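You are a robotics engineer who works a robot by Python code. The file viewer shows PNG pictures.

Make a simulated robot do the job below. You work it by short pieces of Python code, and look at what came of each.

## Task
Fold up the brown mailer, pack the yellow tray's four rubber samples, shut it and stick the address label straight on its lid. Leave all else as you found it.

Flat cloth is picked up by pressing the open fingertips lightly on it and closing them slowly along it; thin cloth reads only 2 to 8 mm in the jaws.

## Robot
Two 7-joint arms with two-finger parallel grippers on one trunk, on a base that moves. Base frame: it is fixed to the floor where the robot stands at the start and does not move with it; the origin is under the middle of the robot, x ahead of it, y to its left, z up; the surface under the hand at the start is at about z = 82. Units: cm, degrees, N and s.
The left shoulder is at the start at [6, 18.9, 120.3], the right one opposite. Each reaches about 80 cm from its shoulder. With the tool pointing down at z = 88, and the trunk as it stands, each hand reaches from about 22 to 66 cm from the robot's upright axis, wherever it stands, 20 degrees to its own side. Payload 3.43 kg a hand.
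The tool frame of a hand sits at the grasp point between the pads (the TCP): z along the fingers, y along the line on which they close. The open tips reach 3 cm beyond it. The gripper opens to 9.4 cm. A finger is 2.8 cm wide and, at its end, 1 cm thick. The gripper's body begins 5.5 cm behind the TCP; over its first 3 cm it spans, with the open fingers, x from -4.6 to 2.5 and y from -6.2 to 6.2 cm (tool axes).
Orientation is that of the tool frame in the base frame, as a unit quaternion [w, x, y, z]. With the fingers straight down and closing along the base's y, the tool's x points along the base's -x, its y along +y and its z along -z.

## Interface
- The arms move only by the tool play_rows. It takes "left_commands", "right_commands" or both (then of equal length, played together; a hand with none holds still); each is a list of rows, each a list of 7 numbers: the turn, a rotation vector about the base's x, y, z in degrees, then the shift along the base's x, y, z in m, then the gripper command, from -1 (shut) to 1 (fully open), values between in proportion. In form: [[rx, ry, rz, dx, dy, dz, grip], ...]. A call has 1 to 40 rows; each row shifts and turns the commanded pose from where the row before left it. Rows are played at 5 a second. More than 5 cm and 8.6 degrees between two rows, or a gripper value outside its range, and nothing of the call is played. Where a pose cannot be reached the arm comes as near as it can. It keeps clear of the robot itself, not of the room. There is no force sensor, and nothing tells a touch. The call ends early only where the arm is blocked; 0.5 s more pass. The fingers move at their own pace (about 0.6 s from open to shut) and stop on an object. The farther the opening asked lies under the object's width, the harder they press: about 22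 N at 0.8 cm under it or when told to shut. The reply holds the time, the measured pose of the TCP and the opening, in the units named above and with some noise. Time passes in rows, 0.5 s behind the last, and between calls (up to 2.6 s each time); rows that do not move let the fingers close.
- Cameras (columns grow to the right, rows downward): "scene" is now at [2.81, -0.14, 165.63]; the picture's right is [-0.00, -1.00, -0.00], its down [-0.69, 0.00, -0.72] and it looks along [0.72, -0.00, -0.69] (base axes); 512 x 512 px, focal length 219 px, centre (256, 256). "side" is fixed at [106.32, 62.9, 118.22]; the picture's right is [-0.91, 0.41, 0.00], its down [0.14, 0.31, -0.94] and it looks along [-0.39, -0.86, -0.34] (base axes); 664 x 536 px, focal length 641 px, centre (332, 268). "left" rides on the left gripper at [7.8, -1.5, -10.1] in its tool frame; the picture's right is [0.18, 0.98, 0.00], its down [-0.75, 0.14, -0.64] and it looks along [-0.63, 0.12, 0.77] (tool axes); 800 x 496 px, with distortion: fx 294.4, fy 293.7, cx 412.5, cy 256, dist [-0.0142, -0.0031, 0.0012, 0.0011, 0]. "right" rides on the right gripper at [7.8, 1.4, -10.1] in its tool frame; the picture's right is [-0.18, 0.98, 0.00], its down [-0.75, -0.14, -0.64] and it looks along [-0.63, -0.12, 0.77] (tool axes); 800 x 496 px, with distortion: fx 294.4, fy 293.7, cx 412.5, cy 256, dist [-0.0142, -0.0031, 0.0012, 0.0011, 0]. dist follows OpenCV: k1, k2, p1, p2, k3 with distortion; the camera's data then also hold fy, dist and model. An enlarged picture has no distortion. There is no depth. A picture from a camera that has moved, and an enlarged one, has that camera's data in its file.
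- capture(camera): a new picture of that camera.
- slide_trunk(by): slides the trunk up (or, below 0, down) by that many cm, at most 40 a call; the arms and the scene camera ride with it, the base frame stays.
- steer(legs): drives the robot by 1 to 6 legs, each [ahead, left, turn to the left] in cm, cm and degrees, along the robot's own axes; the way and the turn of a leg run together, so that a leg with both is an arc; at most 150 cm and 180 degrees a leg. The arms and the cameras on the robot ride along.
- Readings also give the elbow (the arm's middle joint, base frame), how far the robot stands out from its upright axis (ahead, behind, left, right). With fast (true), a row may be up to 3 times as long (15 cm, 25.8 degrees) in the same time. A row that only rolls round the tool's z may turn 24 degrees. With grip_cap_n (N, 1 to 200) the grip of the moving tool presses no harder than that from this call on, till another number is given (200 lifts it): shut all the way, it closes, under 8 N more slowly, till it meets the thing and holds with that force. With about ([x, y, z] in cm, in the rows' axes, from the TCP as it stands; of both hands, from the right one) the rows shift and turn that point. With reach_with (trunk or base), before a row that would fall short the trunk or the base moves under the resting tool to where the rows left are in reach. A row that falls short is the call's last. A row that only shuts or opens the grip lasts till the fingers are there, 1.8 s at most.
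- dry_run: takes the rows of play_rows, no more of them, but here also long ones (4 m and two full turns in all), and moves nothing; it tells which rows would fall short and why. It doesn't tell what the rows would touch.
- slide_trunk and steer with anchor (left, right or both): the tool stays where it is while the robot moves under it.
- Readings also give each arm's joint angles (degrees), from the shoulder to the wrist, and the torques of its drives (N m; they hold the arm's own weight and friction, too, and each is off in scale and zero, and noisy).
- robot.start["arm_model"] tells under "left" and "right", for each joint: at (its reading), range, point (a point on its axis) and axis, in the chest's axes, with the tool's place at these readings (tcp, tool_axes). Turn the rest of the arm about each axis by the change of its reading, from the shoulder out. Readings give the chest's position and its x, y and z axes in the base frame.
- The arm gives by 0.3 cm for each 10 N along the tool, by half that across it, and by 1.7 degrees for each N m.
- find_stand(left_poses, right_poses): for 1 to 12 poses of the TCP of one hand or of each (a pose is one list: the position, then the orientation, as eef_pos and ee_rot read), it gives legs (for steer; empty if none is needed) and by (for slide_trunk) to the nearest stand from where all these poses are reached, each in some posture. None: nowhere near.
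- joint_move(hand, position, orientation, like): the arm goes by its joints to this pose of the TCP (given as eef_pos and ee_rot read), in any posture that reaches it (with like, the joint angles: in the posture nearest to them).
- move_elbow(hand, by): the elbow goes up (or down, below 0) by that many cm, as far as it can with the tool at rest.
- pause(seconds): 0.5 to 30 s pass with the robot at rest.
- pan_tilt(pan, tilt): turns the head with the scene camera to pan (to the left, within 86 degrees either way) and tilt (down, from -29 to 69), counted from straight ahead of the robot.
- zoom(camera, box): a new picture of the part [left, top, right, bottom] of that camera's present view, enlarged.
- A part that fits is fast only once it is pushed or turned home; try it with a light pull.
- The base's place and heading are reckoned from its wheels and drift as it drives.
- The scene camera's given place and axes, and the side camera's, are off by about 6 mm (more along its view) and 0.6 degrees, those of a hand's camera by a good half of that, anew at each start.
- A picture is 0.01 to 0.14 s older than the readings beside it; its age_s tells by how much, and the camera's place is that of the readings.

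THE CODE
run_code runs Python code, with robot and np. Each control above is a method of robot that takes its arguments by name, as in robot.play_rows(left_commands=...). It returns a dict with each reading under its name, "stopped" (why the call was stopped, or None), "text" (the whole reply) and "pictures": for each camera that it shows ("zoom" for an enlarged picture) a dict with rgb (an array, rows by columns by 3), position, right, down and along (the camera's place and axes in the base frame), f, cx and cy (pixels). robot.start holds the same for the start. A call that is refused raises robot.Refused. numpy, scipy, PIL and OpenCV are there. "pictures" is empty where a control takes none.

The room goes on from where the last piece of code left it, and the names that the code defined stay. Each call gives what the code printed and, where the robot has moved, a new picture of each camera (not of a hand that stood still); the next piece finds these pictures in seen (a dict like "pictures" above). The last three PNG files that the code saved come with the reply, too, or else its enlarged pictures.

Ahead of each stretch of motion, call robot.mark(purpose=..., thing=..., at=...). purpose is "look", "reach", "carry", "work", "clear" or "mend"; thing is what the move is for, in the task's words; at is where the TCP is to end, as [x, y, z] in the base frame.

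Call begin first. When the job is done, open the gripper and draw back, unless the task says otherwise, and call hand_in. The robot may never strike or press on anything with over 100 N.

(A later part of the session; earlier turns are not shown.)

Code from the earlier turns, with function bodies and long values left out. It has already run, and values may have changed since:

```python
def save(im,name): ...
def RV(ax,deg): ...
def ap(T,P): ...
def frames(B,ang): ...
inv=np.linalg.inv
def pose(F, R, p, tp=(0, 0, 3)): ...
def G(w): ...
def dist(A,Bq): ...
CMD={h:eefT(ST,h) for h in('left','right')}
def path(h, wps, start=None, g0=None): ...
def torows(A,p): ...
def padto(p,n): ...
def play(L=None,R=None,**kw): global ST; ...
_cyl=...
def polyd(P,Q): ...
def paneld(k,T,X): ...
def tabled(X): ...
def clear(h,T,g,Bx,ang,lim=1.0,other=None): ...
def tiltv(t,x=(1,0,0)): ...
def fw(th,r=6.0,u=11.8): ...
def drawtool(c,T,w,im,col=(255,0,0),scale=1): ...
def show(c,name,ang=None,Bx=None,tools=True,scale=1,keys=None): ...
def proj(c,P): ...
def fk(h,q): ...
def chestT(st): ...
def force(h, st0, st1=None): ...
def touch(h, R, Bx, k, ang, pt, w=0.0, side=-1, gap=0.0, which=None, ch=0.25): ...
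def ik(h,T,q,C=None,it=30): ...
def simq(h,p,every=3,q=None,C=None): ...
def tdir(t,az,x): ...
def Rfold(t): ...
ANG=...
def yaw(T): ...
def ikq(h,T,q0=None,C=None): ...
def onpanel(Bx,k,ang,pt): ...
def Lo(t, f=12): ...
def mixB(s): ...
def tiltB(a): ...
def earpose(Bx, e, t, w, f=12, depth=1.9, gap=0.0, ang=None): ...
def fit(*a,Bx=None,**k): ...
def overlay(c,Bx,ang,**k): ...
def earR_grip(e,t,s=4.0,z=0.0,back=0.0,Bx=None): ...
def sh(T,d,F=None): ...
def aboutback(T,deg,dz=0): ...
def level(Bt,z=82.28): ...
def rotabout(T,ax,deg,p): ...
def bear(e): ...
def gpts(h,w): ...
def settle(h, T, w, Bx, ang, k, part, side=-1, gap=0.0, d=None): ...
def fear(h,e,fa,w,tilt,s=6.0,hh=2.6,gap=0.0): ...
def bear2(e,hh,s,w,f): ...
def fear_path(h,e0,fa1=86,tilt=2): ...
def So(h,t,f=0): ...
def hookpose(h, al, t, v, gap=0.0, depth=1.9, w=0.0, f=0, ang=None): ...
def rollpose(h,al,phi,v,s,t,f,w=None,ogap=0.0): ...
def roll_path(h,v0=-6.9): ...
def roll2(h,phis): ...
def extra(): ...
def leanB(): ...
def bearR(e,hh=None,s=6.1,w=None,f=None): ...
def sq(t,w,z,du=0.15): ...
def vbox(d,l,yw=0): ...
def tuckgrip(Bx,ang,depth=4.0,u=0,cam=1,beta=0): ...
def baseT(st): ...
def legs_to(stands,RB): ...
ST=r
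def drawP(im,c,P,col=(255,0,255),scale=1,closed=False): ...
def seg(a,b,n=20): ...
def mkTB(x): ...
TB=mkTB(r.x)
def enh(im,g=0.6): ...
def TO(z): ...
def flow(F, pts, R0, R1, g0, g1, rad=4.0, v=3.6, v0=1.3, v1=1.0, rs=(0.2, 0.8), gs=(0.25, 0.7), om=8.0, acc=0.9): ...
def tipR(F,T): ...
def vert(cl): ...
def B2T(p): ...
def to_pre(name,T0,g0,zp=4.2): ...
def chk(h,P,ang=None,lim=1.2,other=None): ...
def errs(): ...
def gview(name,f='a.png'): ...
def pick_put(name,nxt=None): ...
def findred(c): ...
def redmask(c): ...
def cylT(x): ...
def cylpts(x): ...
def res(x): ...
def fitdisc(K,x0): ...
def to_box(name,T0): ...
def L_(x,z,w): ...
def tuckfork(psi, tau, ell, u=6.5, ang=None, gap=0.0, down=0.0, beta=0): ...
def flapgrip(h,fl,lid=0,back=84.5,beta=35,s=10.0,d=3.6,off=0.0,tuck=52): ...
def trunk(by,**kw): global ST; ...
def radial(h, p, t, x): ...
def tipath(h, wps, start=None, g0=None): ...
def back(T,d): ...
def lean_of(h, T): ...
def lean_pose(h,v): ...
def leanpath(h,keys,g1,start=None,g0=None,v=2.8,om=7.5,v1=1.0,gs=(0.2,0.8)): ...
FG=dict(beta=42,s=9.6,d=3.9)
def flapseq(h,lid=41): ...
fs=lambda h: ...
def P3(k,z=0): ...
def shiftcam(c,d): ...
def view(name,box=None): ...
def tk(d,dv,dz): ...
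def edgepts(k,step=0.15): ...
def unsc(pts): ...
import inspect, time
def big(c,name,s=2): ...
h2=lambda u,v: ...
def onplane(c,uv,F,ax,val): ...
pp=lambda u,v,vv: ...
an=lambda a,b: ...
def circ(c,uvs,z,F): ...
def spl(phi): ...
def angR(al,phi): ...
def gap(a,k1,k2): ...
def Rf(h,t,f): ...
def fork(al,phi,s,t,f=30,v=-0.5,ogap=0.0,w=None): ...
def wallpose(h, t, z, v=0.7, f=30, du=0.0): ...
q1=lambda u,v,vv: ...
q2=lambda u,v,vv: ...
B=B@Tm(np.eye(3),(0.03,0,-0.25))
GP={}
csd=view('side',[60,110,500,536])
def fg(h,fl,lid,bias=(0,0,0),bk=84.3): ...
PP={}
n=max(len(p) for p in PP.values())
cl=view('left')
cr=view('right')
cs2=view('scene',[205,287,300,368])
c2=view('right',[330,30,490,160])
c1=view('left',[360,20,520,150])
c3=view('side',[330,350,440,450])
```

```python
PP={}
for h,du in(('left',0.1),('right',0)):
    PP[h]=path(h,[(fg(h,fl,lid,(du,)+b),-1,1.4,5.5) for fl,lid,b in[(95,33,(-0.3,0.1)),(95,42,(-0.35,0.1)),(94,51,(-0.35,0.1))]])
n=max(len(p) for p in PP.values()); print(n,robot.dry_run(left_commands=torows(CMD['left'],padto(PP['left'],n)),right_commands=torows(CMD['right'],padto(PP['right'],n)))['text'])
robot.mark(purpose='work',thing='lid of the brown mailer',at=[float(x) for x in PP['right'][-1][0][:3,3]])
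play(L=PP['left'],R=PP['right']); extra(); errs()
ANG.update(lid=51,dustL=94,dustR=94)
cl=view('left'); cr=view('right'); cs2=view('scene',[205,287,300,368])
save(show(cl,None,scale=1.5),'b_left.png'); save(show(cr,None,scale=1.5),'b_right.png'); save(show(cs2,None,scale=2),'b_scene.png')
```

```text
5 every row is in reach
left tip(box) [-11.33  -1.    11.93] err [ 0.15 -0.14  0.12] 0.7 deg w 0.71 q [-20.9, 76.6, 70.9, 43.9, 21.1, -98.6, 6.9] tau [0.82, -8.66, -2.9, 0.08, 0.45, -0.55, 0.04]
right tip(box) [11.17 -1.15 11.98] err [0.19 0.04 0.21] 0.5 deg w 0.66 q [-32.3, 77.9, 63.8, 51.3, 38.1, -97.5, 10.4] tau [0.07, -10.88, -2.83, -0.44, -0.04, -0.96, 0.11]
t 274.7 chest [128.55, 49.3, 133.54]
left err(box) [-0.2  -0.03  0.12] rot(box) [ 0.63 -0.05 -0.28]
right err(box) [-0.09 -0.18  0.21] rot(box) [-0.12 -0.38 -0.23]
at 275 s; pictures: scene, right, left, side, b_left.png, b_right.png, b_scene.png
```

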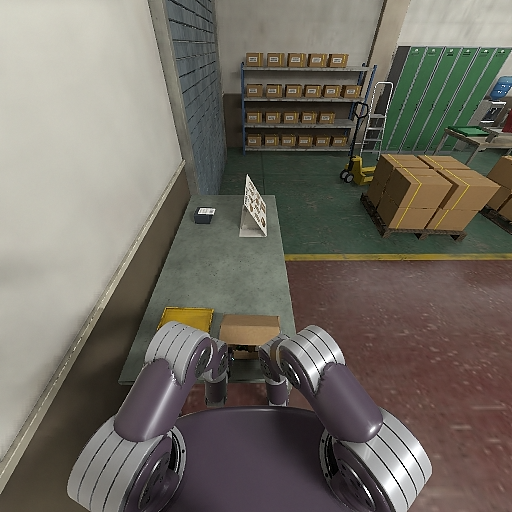

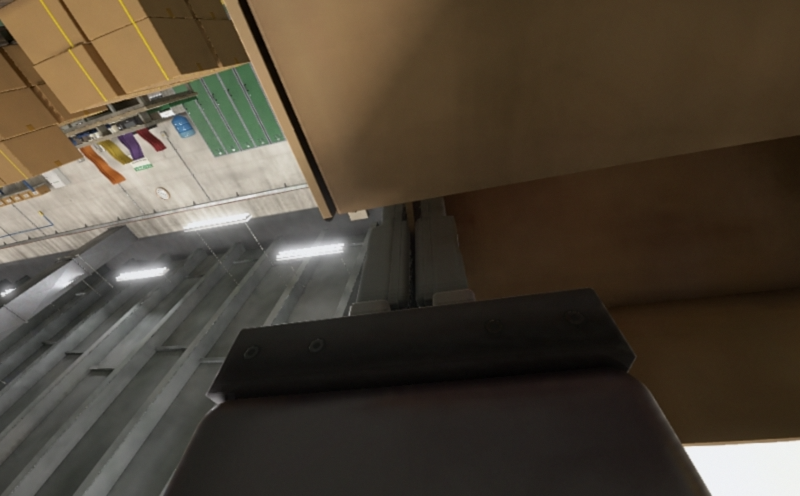

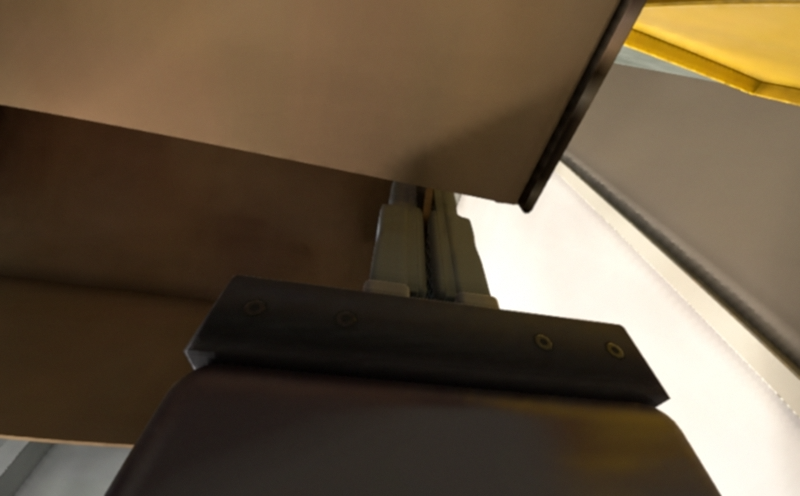

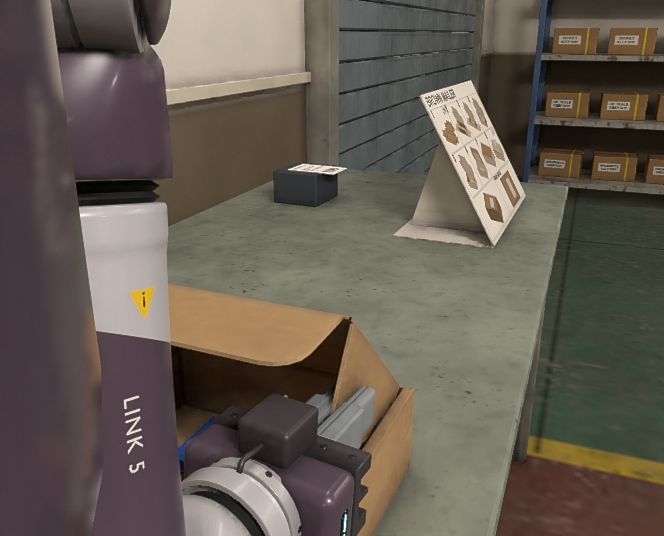

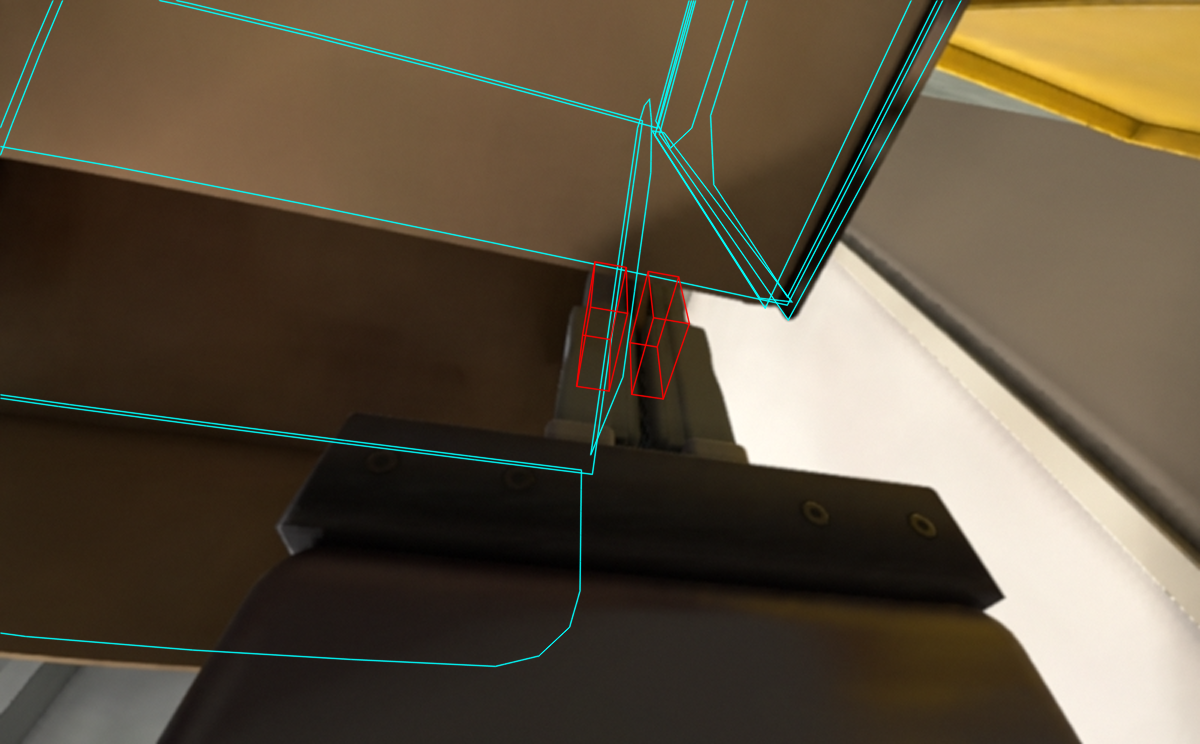

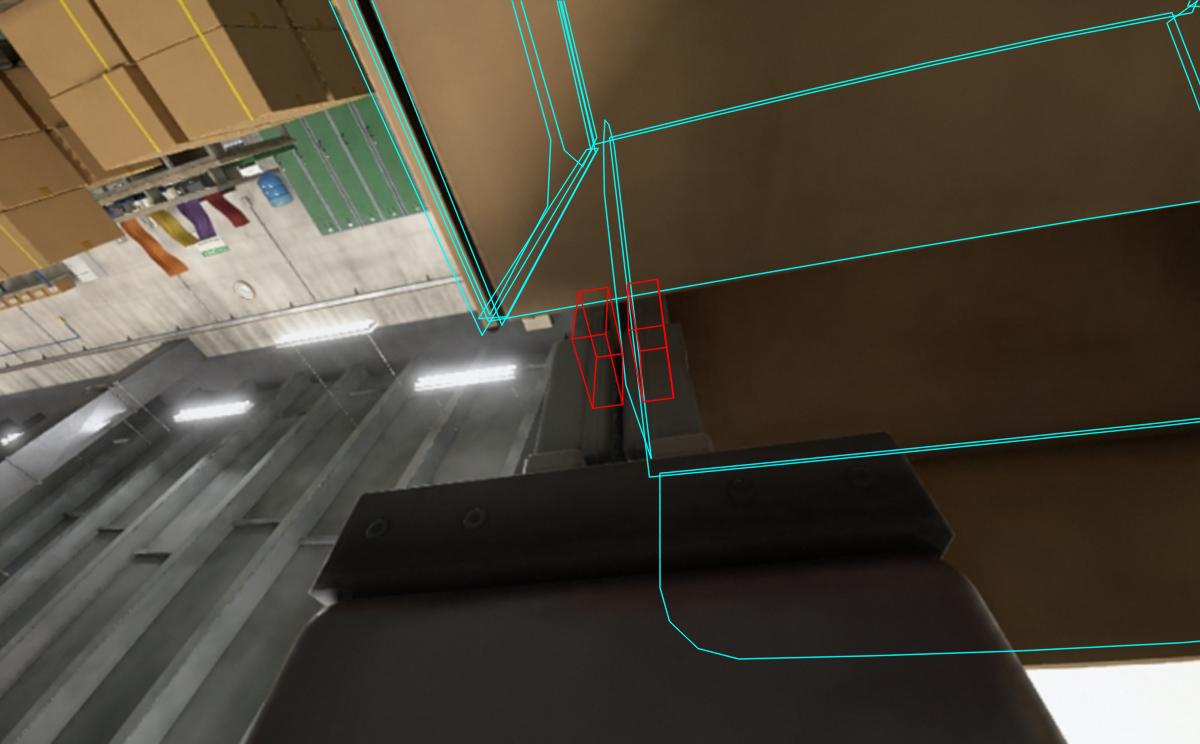

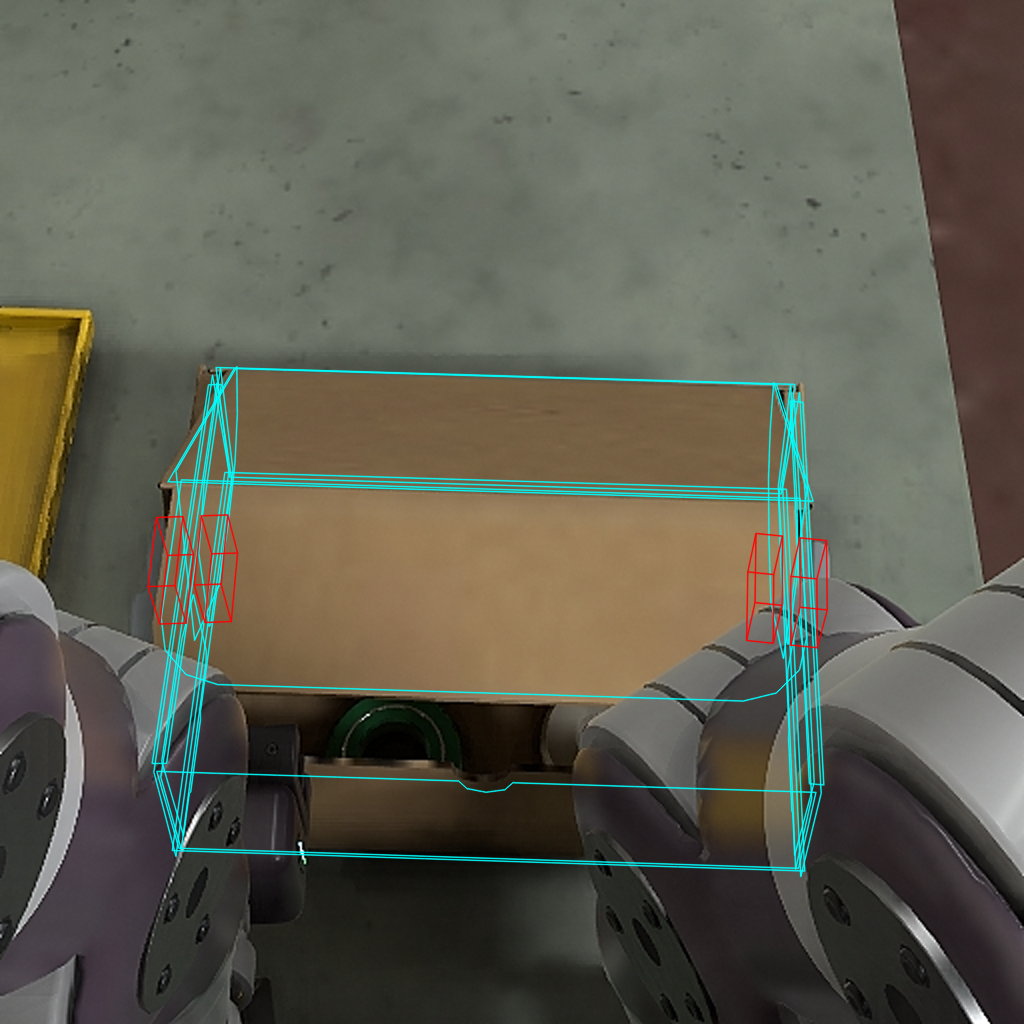

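```python
PP={h:[(CMD[h],G(2.2)),(back(CMD[h],0.3),G(3.2))] for h in('left','right')}
robot.mark(purpose='clear',thing='dust flaps of the brown mailer',at=[float(x) for x in PP['right'][-1][0][:3,3]])
play(L=PP['left'],R=PP['right'],grip_cap_n=200); extra(); errs()
cl=view('left'); cr=view('right'); cs2=view('scene',[205,287,300,368]); csd=view('side',[140,250,460,536])
big(cs2,'b_scene.png'); big(csd,'b_side.png')
```

```text
left tip(box) [-11.29  -1.39  11.83] err [ 0.2  -0.06  0.01] 0.5 deg w 3.2 q [-21.4, 76.5, 71.2, 44.1, 21.6, -98.9, 7.1] tau [0.85, -9.25, -3.84, -1.11, 0.35, -1.22, -0.11]
right tip(box) [11.27 -1.33 11.95] err [0.03 0.04 0.16] 0.7 deg w 3.19 q [-32.8, 77.9, 64.0, 51.3, 38.6, -97.6, 10.6] tau [0.27, -10.69, -3.47, -1.11, 0.08, -1.28, 0.05]
t 275.8 chest [128.56, 49.29, 133.53]
left err(box) [-0.17 -0.12  0.01] rot(box) [ 0.5   0.08 -0.21]
right err(box) [ 0.01 -0.05  0.16] rot(box) [-0.1  -0.56 -0.41]
at 276 s; pictures: scene, right, left, side, b_scene.png, b_side.png
```

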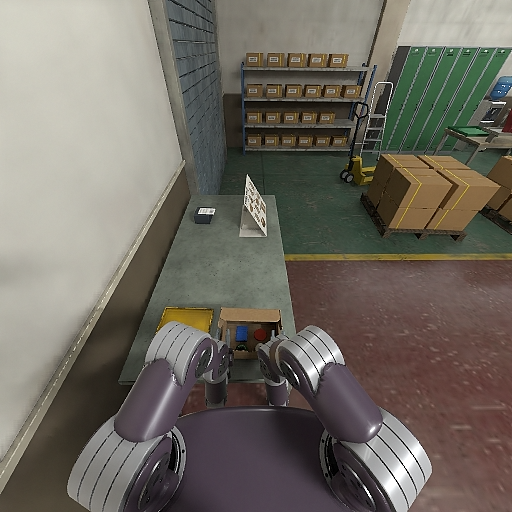

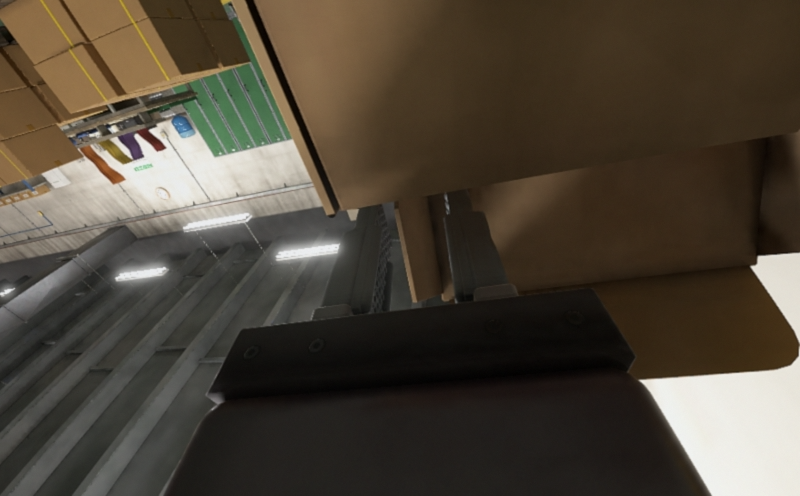

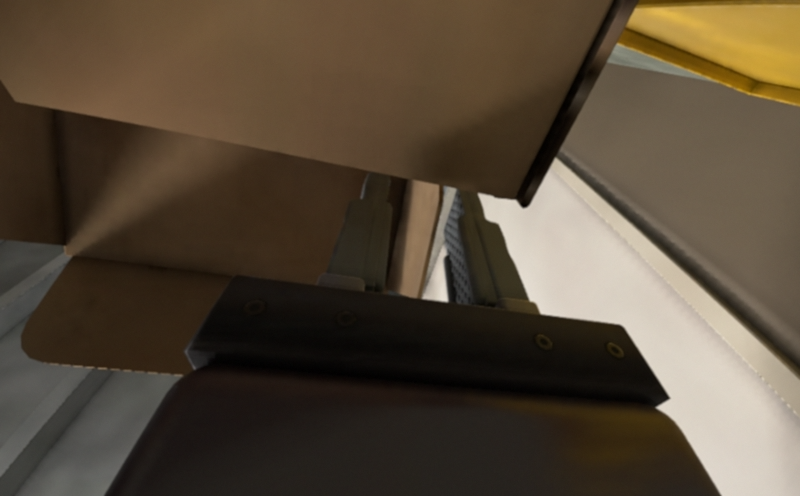

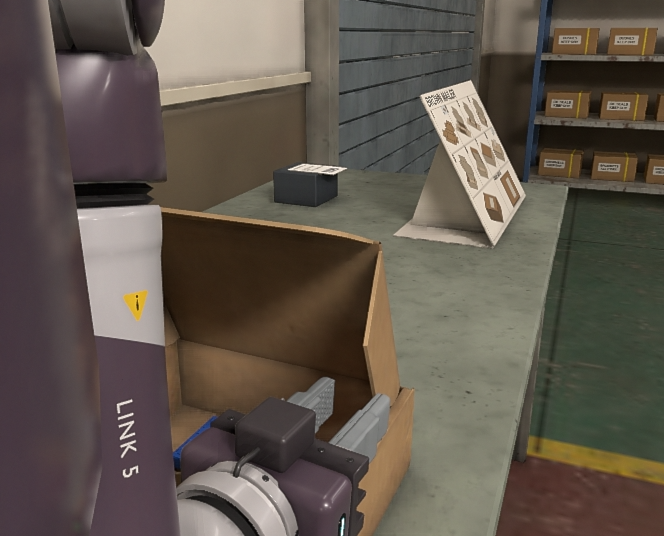

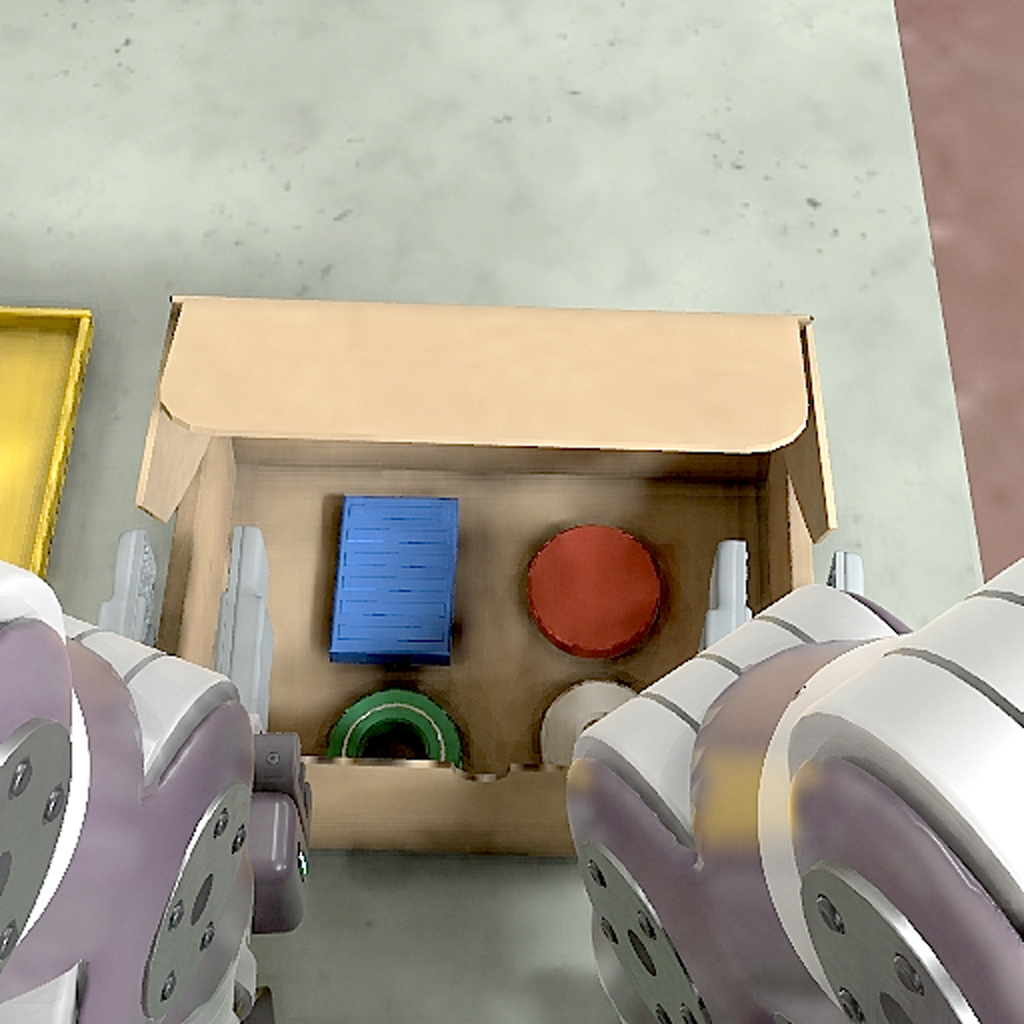

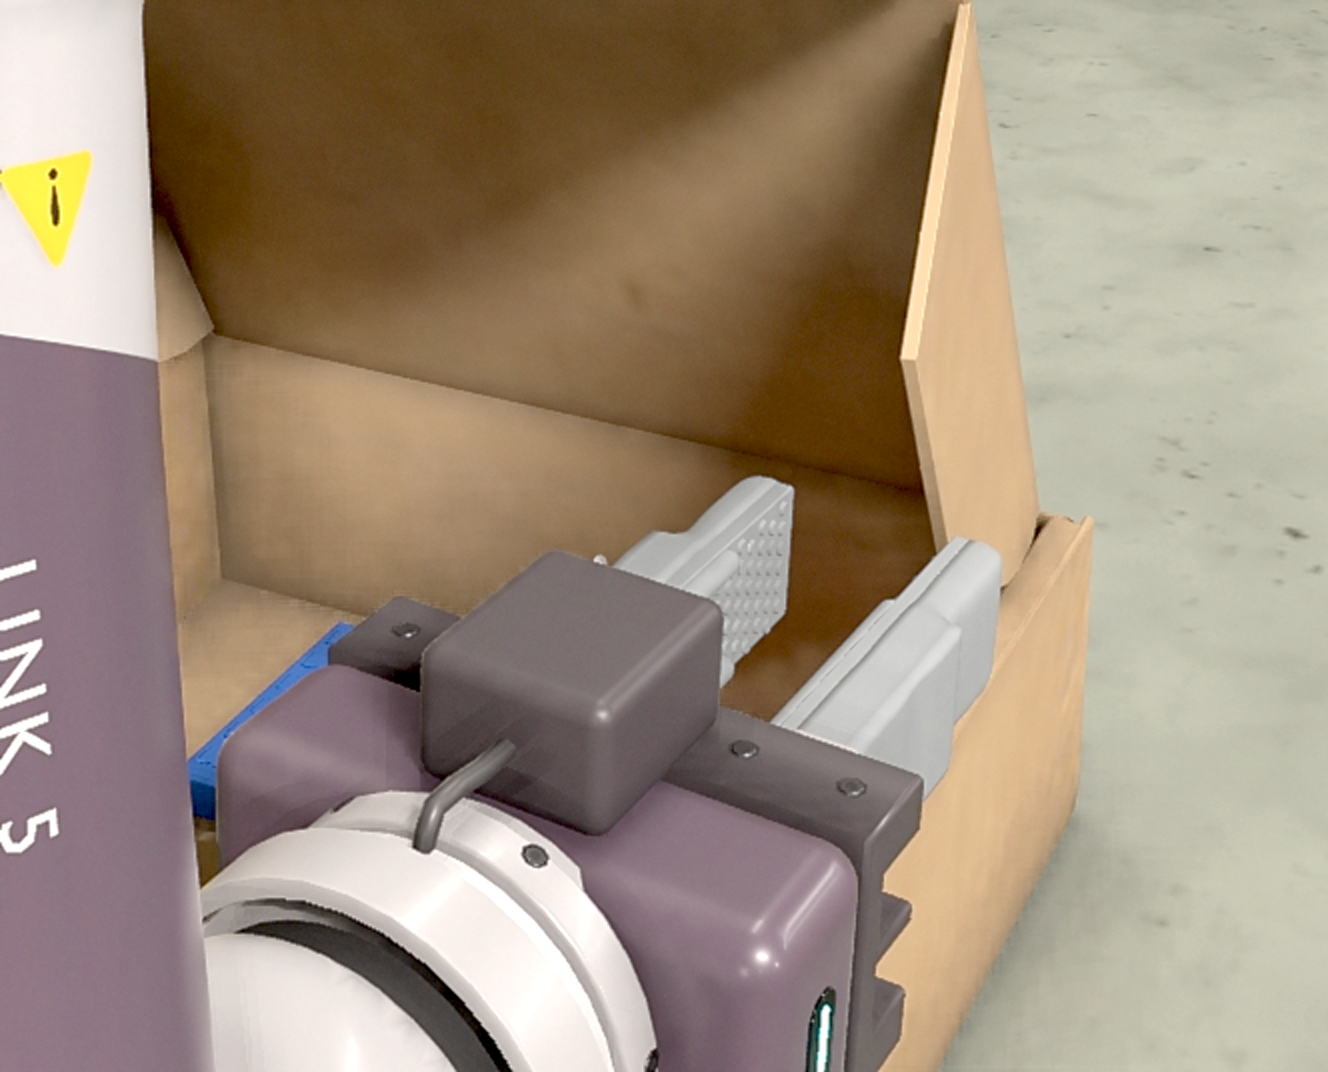

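```python
c3=view('side',[350,350,440,430]); big(c3,'d_side.png'); c4=view('side',[140,290,230,370]); big(c4,'d_side2.png')
c5=view('scene',[210,312,240,342]); big(c5,'d_scene.png')
pts=[(cs2,'lid',(-11.52,32.0,-0.3),h2(170,296)),(cs2,'lid',(11.52,32.0,-0.3),h2(814,316)),
(cs2,'dustL',(-18.44,28.94,-0.3),h2(136,503)),(cs2,'dustR',(18.44,28.94,-0.3),h2(837,526)),
(cs2,'dustL',(-18.44,23.07,-0.15),h2(166,520)),(cs2,'dustR',(18.44,23.07,-0.15),h2(818,542)),
(cs2,'front',(0,-14.98,-0.15),h2(485,778)),(cs2,'tuck',(-8.83,39.27,-0.15),h2(213,434)),(cs2,'tuck',(8.83,39.27,-0.15),h2(755,451)),
(cs2,'base',(-11.75,8.0,0),h2(235,465)),(cs2,'base',(11.75,8.0,0),h2(758,483)),(cs2,'base',(0,-8.3,-0.3),h2(485,853)),
(csd,'dustR',(18.44,28.94,-0.15),h2(910,359)),(csd,'sideR',(20.6,8.32,-0.15),h2(1088,518)),(csd,'back',(-11.52,16.04,0),h2(213,333)),(csd,'base',(-11.75,8.0,0),h2(221,578)),
(cl,'lid',(11.52,32.0,0),np.array([66,252.])),(cr,'lid',(-11.52,32.0,0),np.array([757,264.])),(cl,'sideL',(-20.6,-8.32,-0.15),np.array([526,206.])),(cr,'sideR',(20.6,-8.32,-0.15),np.array([330,214.]))]
a0={**ANG,'lid':25,'dustL':86,'dustR':86,'back':87}
Bq,aq=fit([],keys=['back','lid','dustL','dustR','tuck','front'],pts=unsc(pts),dof='xyr',ang=a0)
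```

```text
fit xyr [-0.15  0.35 -0.01] {'back': 89.5, 'lid': 22.3, 'dustL': 81.5, 'dustR': 82.1, 'tuck': 47.3, 'front': 91.2} [] pts [ 2.  -0.6 -1.8 -1.3  0.1  0.7 -0.7  0.1 -0.5  1.3 -1.4  0.4 -1.2 -0.1  1.9  0.1 -4.2 -0.4  1.9  1.8  4.1  0.8 -0.3  2.5  1.3 -3.  -0.4 -3.8  1.7 -0.1  4.8
  2.3 -0.9 -1.   7.1 -0.9 -1.6  0.1  1.7  2.5]
at 276 s; pictures: d_side.png, d_side2.png, d_scene.png
```

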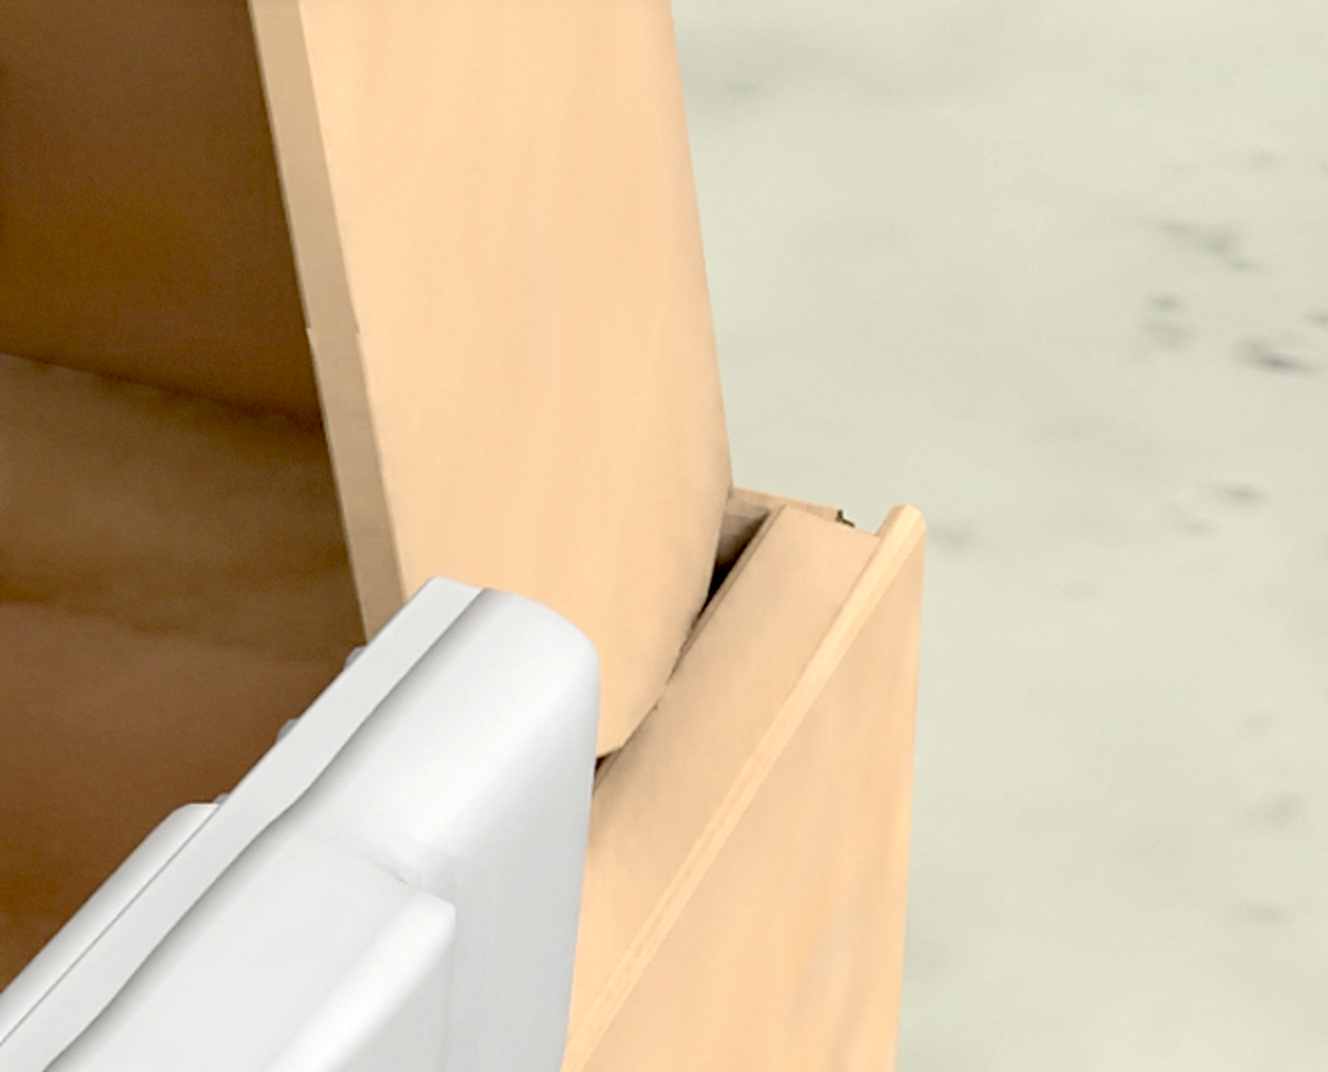

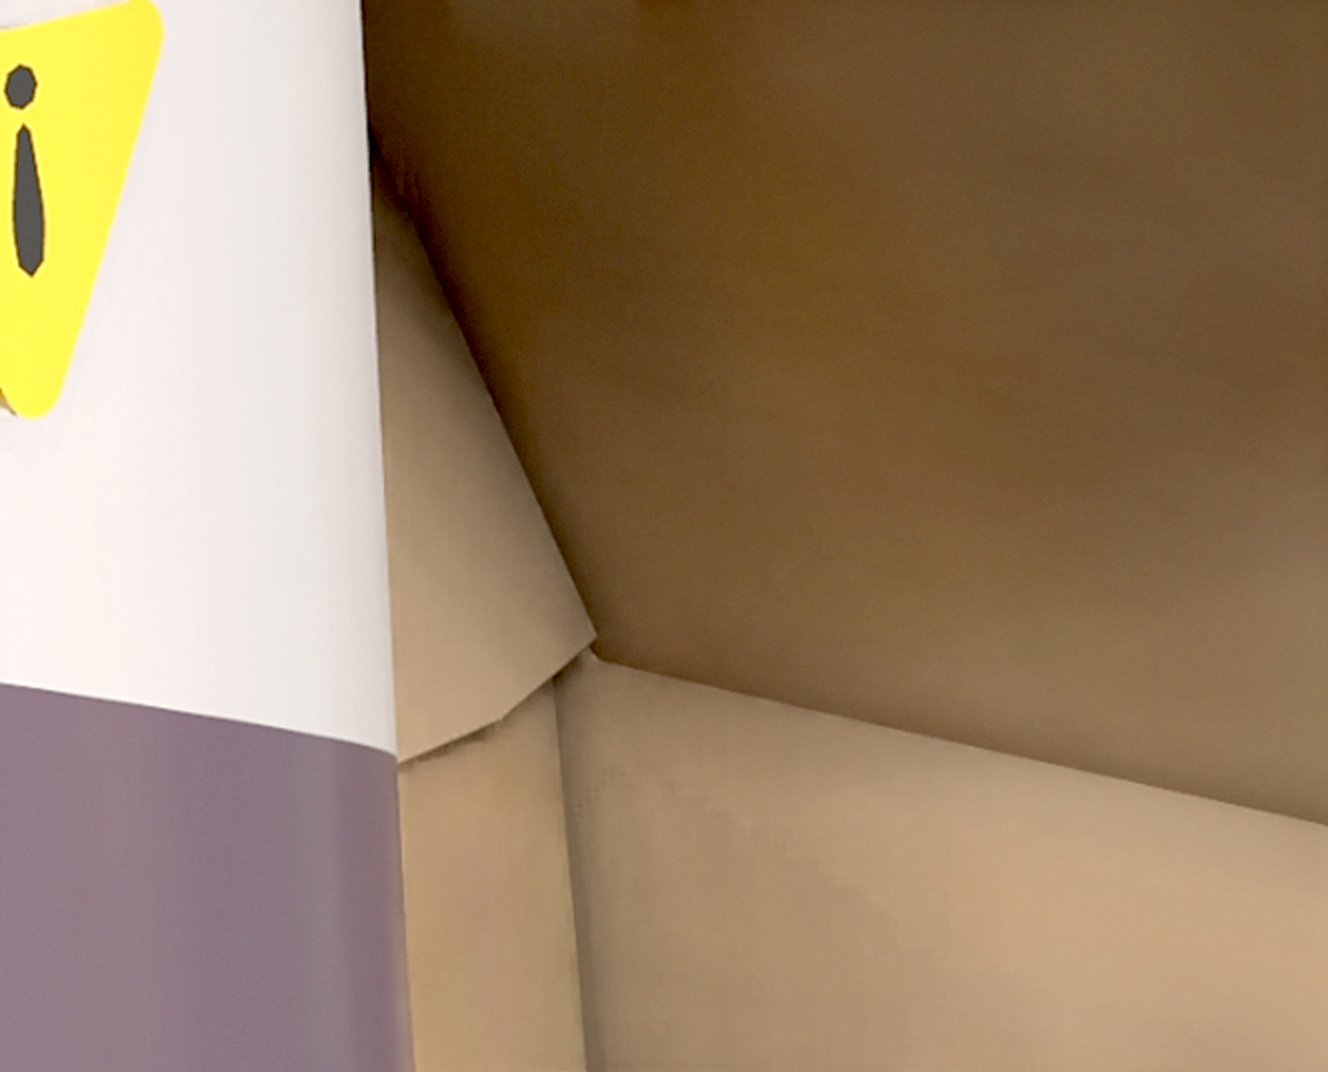

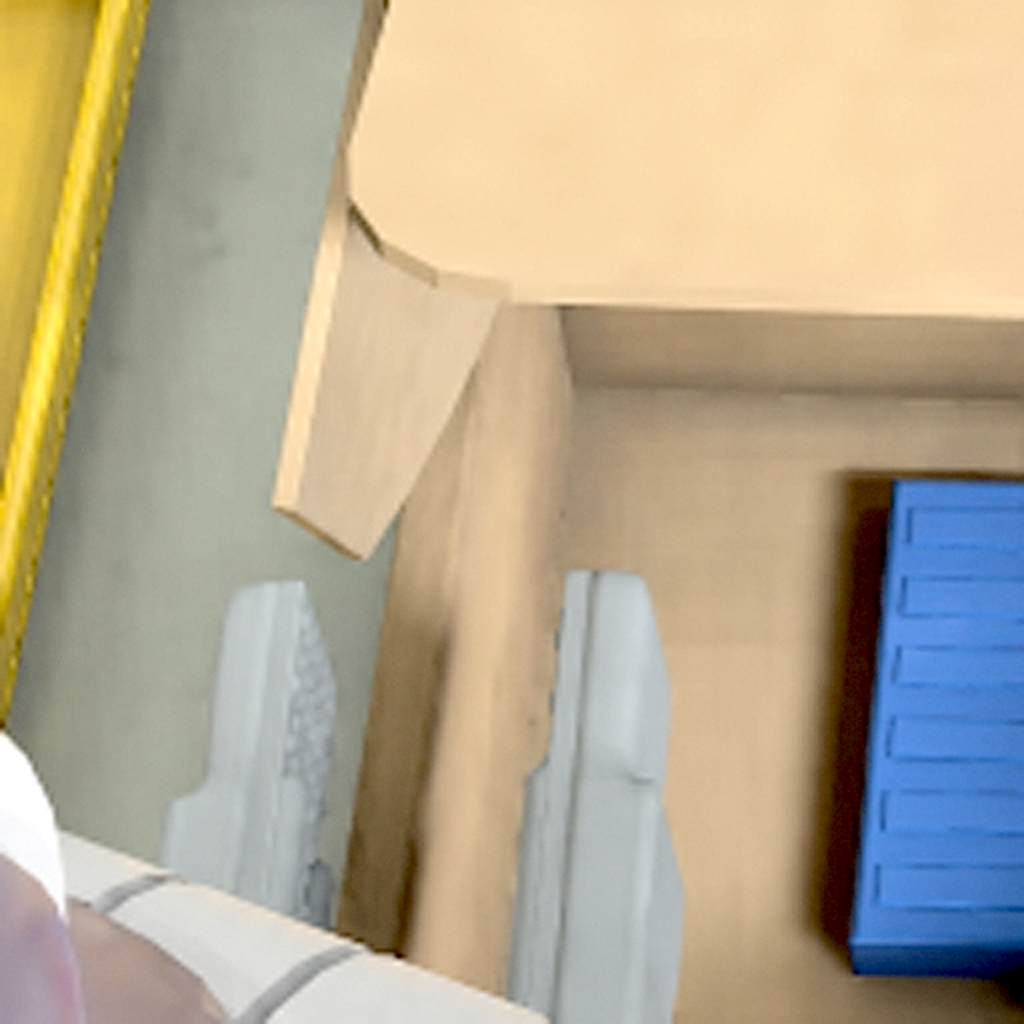

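```python
B=Bq; ANG.update({k:float(aq[k]) for k in['back','lid','dustL','dustR','tuck']}); ANG['front']=90
from scipy.optimize import linprog
def need_mu(th,psi,a=4.5,b=4.3,mut=0.35,W=3.0,fr=0.12,two=True):
    t,p=np.radians([th,psi]); Ml=0.37*max(90-th-23,0)/67*1.0+fr; Mt=0.36*(psi-47)/48
    r=np.array([-np.cos(t),np.sin(t)]); n=np.array([-np.sin(t),-np.cos(t)]); d=r*np.cos(p)+n*np.sin(p); m=-r*np.sin(p)+n*np.cos(p)
    P1=r*(16-a)/100; P2=(r*16+d*b)/100; cr_=lambda P,F:P[0]*F[1]-P[1]*F[0]
    V=[n,r,m,d]; Pp=[P1,P1,P2,P2]
    for mu in np.arange(0.05,1.5,0.02):
        Aeq=[[cr_(P,F) for P,F in zip(Pp,V)],[0,0,b/100,0]]; A=[[-mu,1,0,0],[-mu,-1,0,0],[0,0,-mu,1],[0,0,-mu,-1],[v[0]+mut*v[1] for v in V],[-v[0]+mut*v[1] for v in V]]
        s=linprog([1,0,0,0],A_ub=A,b_ub=[0,0,0,0,mut*W,mut*W],A_eq=Aeq,b_eq=[Ml,Mt],bounds=[(0,None if two else 0),(None,None),(0,None),(None,None)])
        if s.success: return round(mu,2),s.x.round(1)
for th in(50,42,35,30): print(th,[(psi,need_mu(th,psi)) for psi in(70,85,100,112)])
print(_cyl.min(0),_cyl.max(0)); print(ap(inv(B)@chestT(ST),[[5.9,19,0],[5.9,-19,0]])); print(ap(inv(B)@TB,[[-40.4,40,0],[-13.6,40,0],[-46.7,0,0]]))
```

```text
50 [(70, (np.float64(0.45), array([ 0.7,  0.3,  4. , -1.7]))), (85, (np.float64(0.59), array([ 4. ,  2.4,  6.6, -3.9]))), (100, (np.float64(0.51), array([ 6.8,  3.5,  9.2, -4.5]))), (112, (np.float64(0.41), array([ 9.2,  3.8, 11.3, -4.4])))]
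42 [(70, (np.float64(0.49), array([ 1.4,  0.7,  4. , -2. ]))), (85, (np.float64(0.63), array([ 4.5,  2.9,  6.6, -4. ]))), (100, (np.float64(0.53), array([ 7.5,  4. ,  9.2, -4.7]))), (112, (np.float64(0.43), array([ 9.9,  4.3, 11.3, -4.6])))]
35 [(70, (np.float64(0.53), array([ 1.8,  1. ,  4. , -2. ]))), (85, (np.float64(0.63), array([ 5.1,  3.2,  6.6, -4.2]))), (100, (np.float64(0.53), array([ 8.1,  4.3,  9.2, -4.9]))), (112, (np.float64(0.43), array([10.5,  4.5, 11.3, -4.9])))]
30 [(70, (np.float64(0.53), array([ 2.2,  1.2,  4. , -2.1]))), (85, (np.float64(0.65), array([ 5.3,  3.4,  6.6, -4.1]))), (100, (np.float64(0.55), array([ 8.3,  4.6,  9.2, -4.9]))), (112, (np.float64(0.45), array([10.8,  4.8, 11.3, -4.9])))]
[ -4.38  -4.39 -25.  ] [  4.4    4.39 -10.3 ]
[[-16.43 -42.85  51.49]
 [ 21.53 -41.22  51.5 ]]
[[-18.08 -10.56  -0.05]
 [-19.23  16.22  -0.05]
 [ 22.15 -15.13  -0.05]]
at 276 s; pictures: none, as the robot has not moved
```

```python
def trayd(X):
    Q=ap(inv(TB),X); a=np.abs(Q-[-27,52.75,1.25])-[13.5,12.9,1.35]
    return np.linalg.norm(np.maximum(a,0),axis=1)+np.minimum(a.max(1),0)
def aL(th,psi,bk=89.5,fl=88.5): return {**ANG,'back':bk,'lid':180-th-bk,'tuck':psi,'dustL':fl,'dustR':fl}
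GPc={w:{k:v[::(1 if k[0]=='f' else 2)] for k,v in gpts('left',w).items()} for w in(0.2,3.2)}
FS=[frames(B,aL(th,psi,fl=fl)) for th,psi,fl in[(68,47,82),(50,65,88),(30,110,88)]]
def stoppose(t,f,roll,u,z,w):
    R=Rf('left',t,f)@RV((0,0,1),roll); T=pose(B,R,(u,10,z)); D=GPc[w]; X=ap(inv(B)@T,np.vstack([D['f+'],D['f-']]))
    m=(X[:,2]<7.8)&(X[:,0]>-12.2)
    if m.sum()<20: return None
    k=np.argmin(X[m,1]); return sh(T,(0,8.3-X[m,1][k],0)),X[m][k]
res=[]; t0=time.time(); sL=ap(chestT(ST),[5.9,19,0])
for t in(25,35,45,55):
  for f in(-5,5,12,20):
    for roll in(-150,-120,-90,-60,-30,0,30,60,90,120,150,180):
      for u,z in((-9.5,5),(-7.5,5)):
        r=stoppose(t,f,roll,u,z,0.2)
        if r is None: continue
        T,cp=r; reach=np.linalg.norm(ap(T,[0,0,-20.5])-sL)
        if reach>57.8: continue
        X=ap(T,np.vstack([GPc[0.2][k] for k in('body','cam','wrist')]))
        cl_=[min(paneld(k,F[k],X).min() for k in('lid','dustL','spL','sideL','back','tuck')) for F in FS]
        if min(cl_[1:])>0.9 and trayd(X).min()>1: res.append((t,f,roll,u,z,round(reach,1),np.round(cl_,1),cp.round(1),round(dist(T,CMD['left'])[1])))
print(len(res),time.time()-t0)
for r in sorted(res,key=lambda r:r[-1])[:40]: print(r)
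```

```text
12 4.29144811630249
(25, 5, 30, -9.5, 5, np.float64(57.4), array([-0.1,  1.3,  3.4]), array([-10. ,   7.7,   7.6]), 84)
(25, 5, 30, -7.5, 5, np.float64(57.3), array([-0.1,  0.9,  2.6]), array([-8. ,  7.7,  7.6]), 84)
(35, 20, -60, -9.5, 5, np.float64(54.7), array([-0.1,  1. ,  1.4]), array([-10.7,   6.7,   7.6]), 108)
(25, 5, -60, -9.5, 5, np.float64(57.4), array([0.4, 1.3, 2.4]), array([-10.1,   7.6,   7.6]), 110)
(35, 12, -60, -9.5, 5, np.float64(56.7), array([-0.1,  1.7,  2.2]), array([-10.8,   7.2,   7.7]), 112)
(35, 12, 120, -9.5, 5, np.float64(56.7), array([-0.1,  1. ,  2.2]), array([-10.8,   7.2,   7.7]), 114)
(45, 20, -60, -9.5, 5, np.float64(56.5), array([-0.1,  1.9,  1.9]), array([-11.4,   6.6,   7.6]), 116)
(25, 5, 120, -9.5, 5, np.float64(57.4), array([-0. ,  1.3,  2.3]), array([-10.1,   7.6,   7.6]), 124)
(35, 12, 150, -9.5, 5, np.float64(56.8), array([-0.1,  1. ,  2.1]), array([-12.1,   7.1,   7.6]), 135)
(25, 5, 150, -9.5, 5, np.float64(57.4), array([-0.1,  1.1,  2.7]), array([-11.5,   7.6,   7.7]), 144)
(45, 20, 180, -9.5, 5, np.float64(56.1), array([-0.1,  1. ,  1.3]), array([-12. ,   7.1,   7.7]), 148)
(25, 5, -150, -9.5, 5, np.float64(57.4), array([-0.1,  1.4,  2.9]), array([-10. ,   7.7,   7.6]), 172)
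at 276 s; pictures: none, as the robot has not moved
```

```python
res=[]
for t in(22,28,34,40):
  for f in(0,4,8,12):
    for roll in(-105,-90,-75,-60,-45,15,30,45):
      for u,z in((-10.3,5.6),(-9.3,5.6)):
        r=stoppose(t,f,roll,u,z,0.2)
        if r is None: continue
        T,cp=r; reach=np.linalg.norm(ap(T,[0,0,-20.5])-sL)
        if reach>57.8: continue
        X=ap(T,np.vstack([GPc[0.2][k] for k in('body','cam','wrist')]))
        cl_=[min(paneld(k,F[k],X).min() for k in('lid','dustL','spL','sideL','back','tuck')) for F in FS]
        if min(cl_)>0.5 and trayd(X).min()>1: res.append((t,f,roll,u,z,round(reach,1),np.round(cl_,1),cp.round(1),round(dist(T,CMD['left'])[1]),T))
p0,R0=tipR(B,CMD['left'])
for r in sorted(res,key=lambda r:-r[6].min())[:14]:
    p1,R1=tipR(B,r[-1]); P=flow(B,[p0,p0+[0,-3.5,0],(-20,-4,12),(-18,13,9),p1+[0,1.5,0]],R0,R1,0,0)
    q=ST['left_joint angles']; emax=0
    for T,g in P: q,e=ik('left',T,q); emax=max(e,emax)
    print(r[:-1],q.round(0),round(emax,1))
```

```text
(40, 12, -75, -10.3, 5.6, np.float64(56.9), array([1.9, 2.3, 2.7]), array([-11.5,   7.7,   7.7]), 126) [  7.  96. -18.  79. -94. -41. 171.] 15.5
(34, 8, -75, -10.3, 5.6, np.float64(57.0), array([1.6, 1.9, 2.9]), array([-11.7,   8. ,   7.7]), 123) [  5.  80.  -5.  68. -95. -35. 171.] 7.3
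(34, 12, -75, -10.3, 5.6, np.float64(55.9), array([1.3, 1.6, 2.4]), array([-11.3,   7.7,   7.8]), 122) [  5.  95. -19.  84. -94. -34. 171.] 12.9
(40, 12, -90, -10.3, 5.6, np.float64(56.8), array([1.2, 1.4, 2.7]), array([-12.2,   7.8,   7.6]), 137) [  7.  90. -19.  86. -80. -39. 171.] 21.3
(28, 4, -75, -10.3, 5.6, np.float64(57.3), array([1. , 1.5, 3.1]), array([-12.1,   8.3,   7.7]), 121) [  3.  81.  -6.  81. -96. -29. 171.] 12.7
(40, 12, -75, -9.3, 5.6, np.float64(56.7), array([1. , 1.3, 1.9]), array([-10.5,   7.7,   7.7]), 126) [  6.  96. -18.  75. -93. -40. 171.] 17.9
(28, 8, -75, -10.3, 5.6, np.float64(56.1), array([0.8, 1.2, 2.6]), array([-11.7,   8. ,   7.7]), 119) [  3.  79.  -6.  71. -94. -28. 171.] 6.9
(34, 8, -90, -10.3, 5.6, np.float64(56.9), array([0.7, 1.2, 3. ]), array([-12.1,   8. ,   7.4]), 134) [  4.  82.  -5.  82. -81. -33. 171.] 12.7
(28, 12, -75, -10.3, 5.6, np.float64(55.0), array([0.6, 1. , 2.1]), array([-11.4,   7.8,   7.7]), 118) [  3.  91. -19.  84. -93. -28. 171.] 16.7
(34, 8, -75, -9.3, 5.6, np.float64(56.9), array([0.6, 0.9, 2.3]), array([-10.7,   8. ,   7.7]), 123) [  4. 100. -21.  86. -94. -34. 171.] 7.4
(40, 12, -105, -10.3, 5.6, np.float64(56.9), array([0.6, 1.4, 3. ]), array([-12.1,   7.7,   7.2]), 148) [  5.  89. -19.  94. -66. -38. 171.] 19.4
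(40, 12, 45, -10.3, 5.6, np.float64(57.3), array([0.6, 1.5, 2.6]), array([-11.9,   7.2,   7.6]), 78) [   7.  105.   -1.   31. -125.  -53.   91.] 0.0
at 276 s; pictures: none, as the robot has not moved
```

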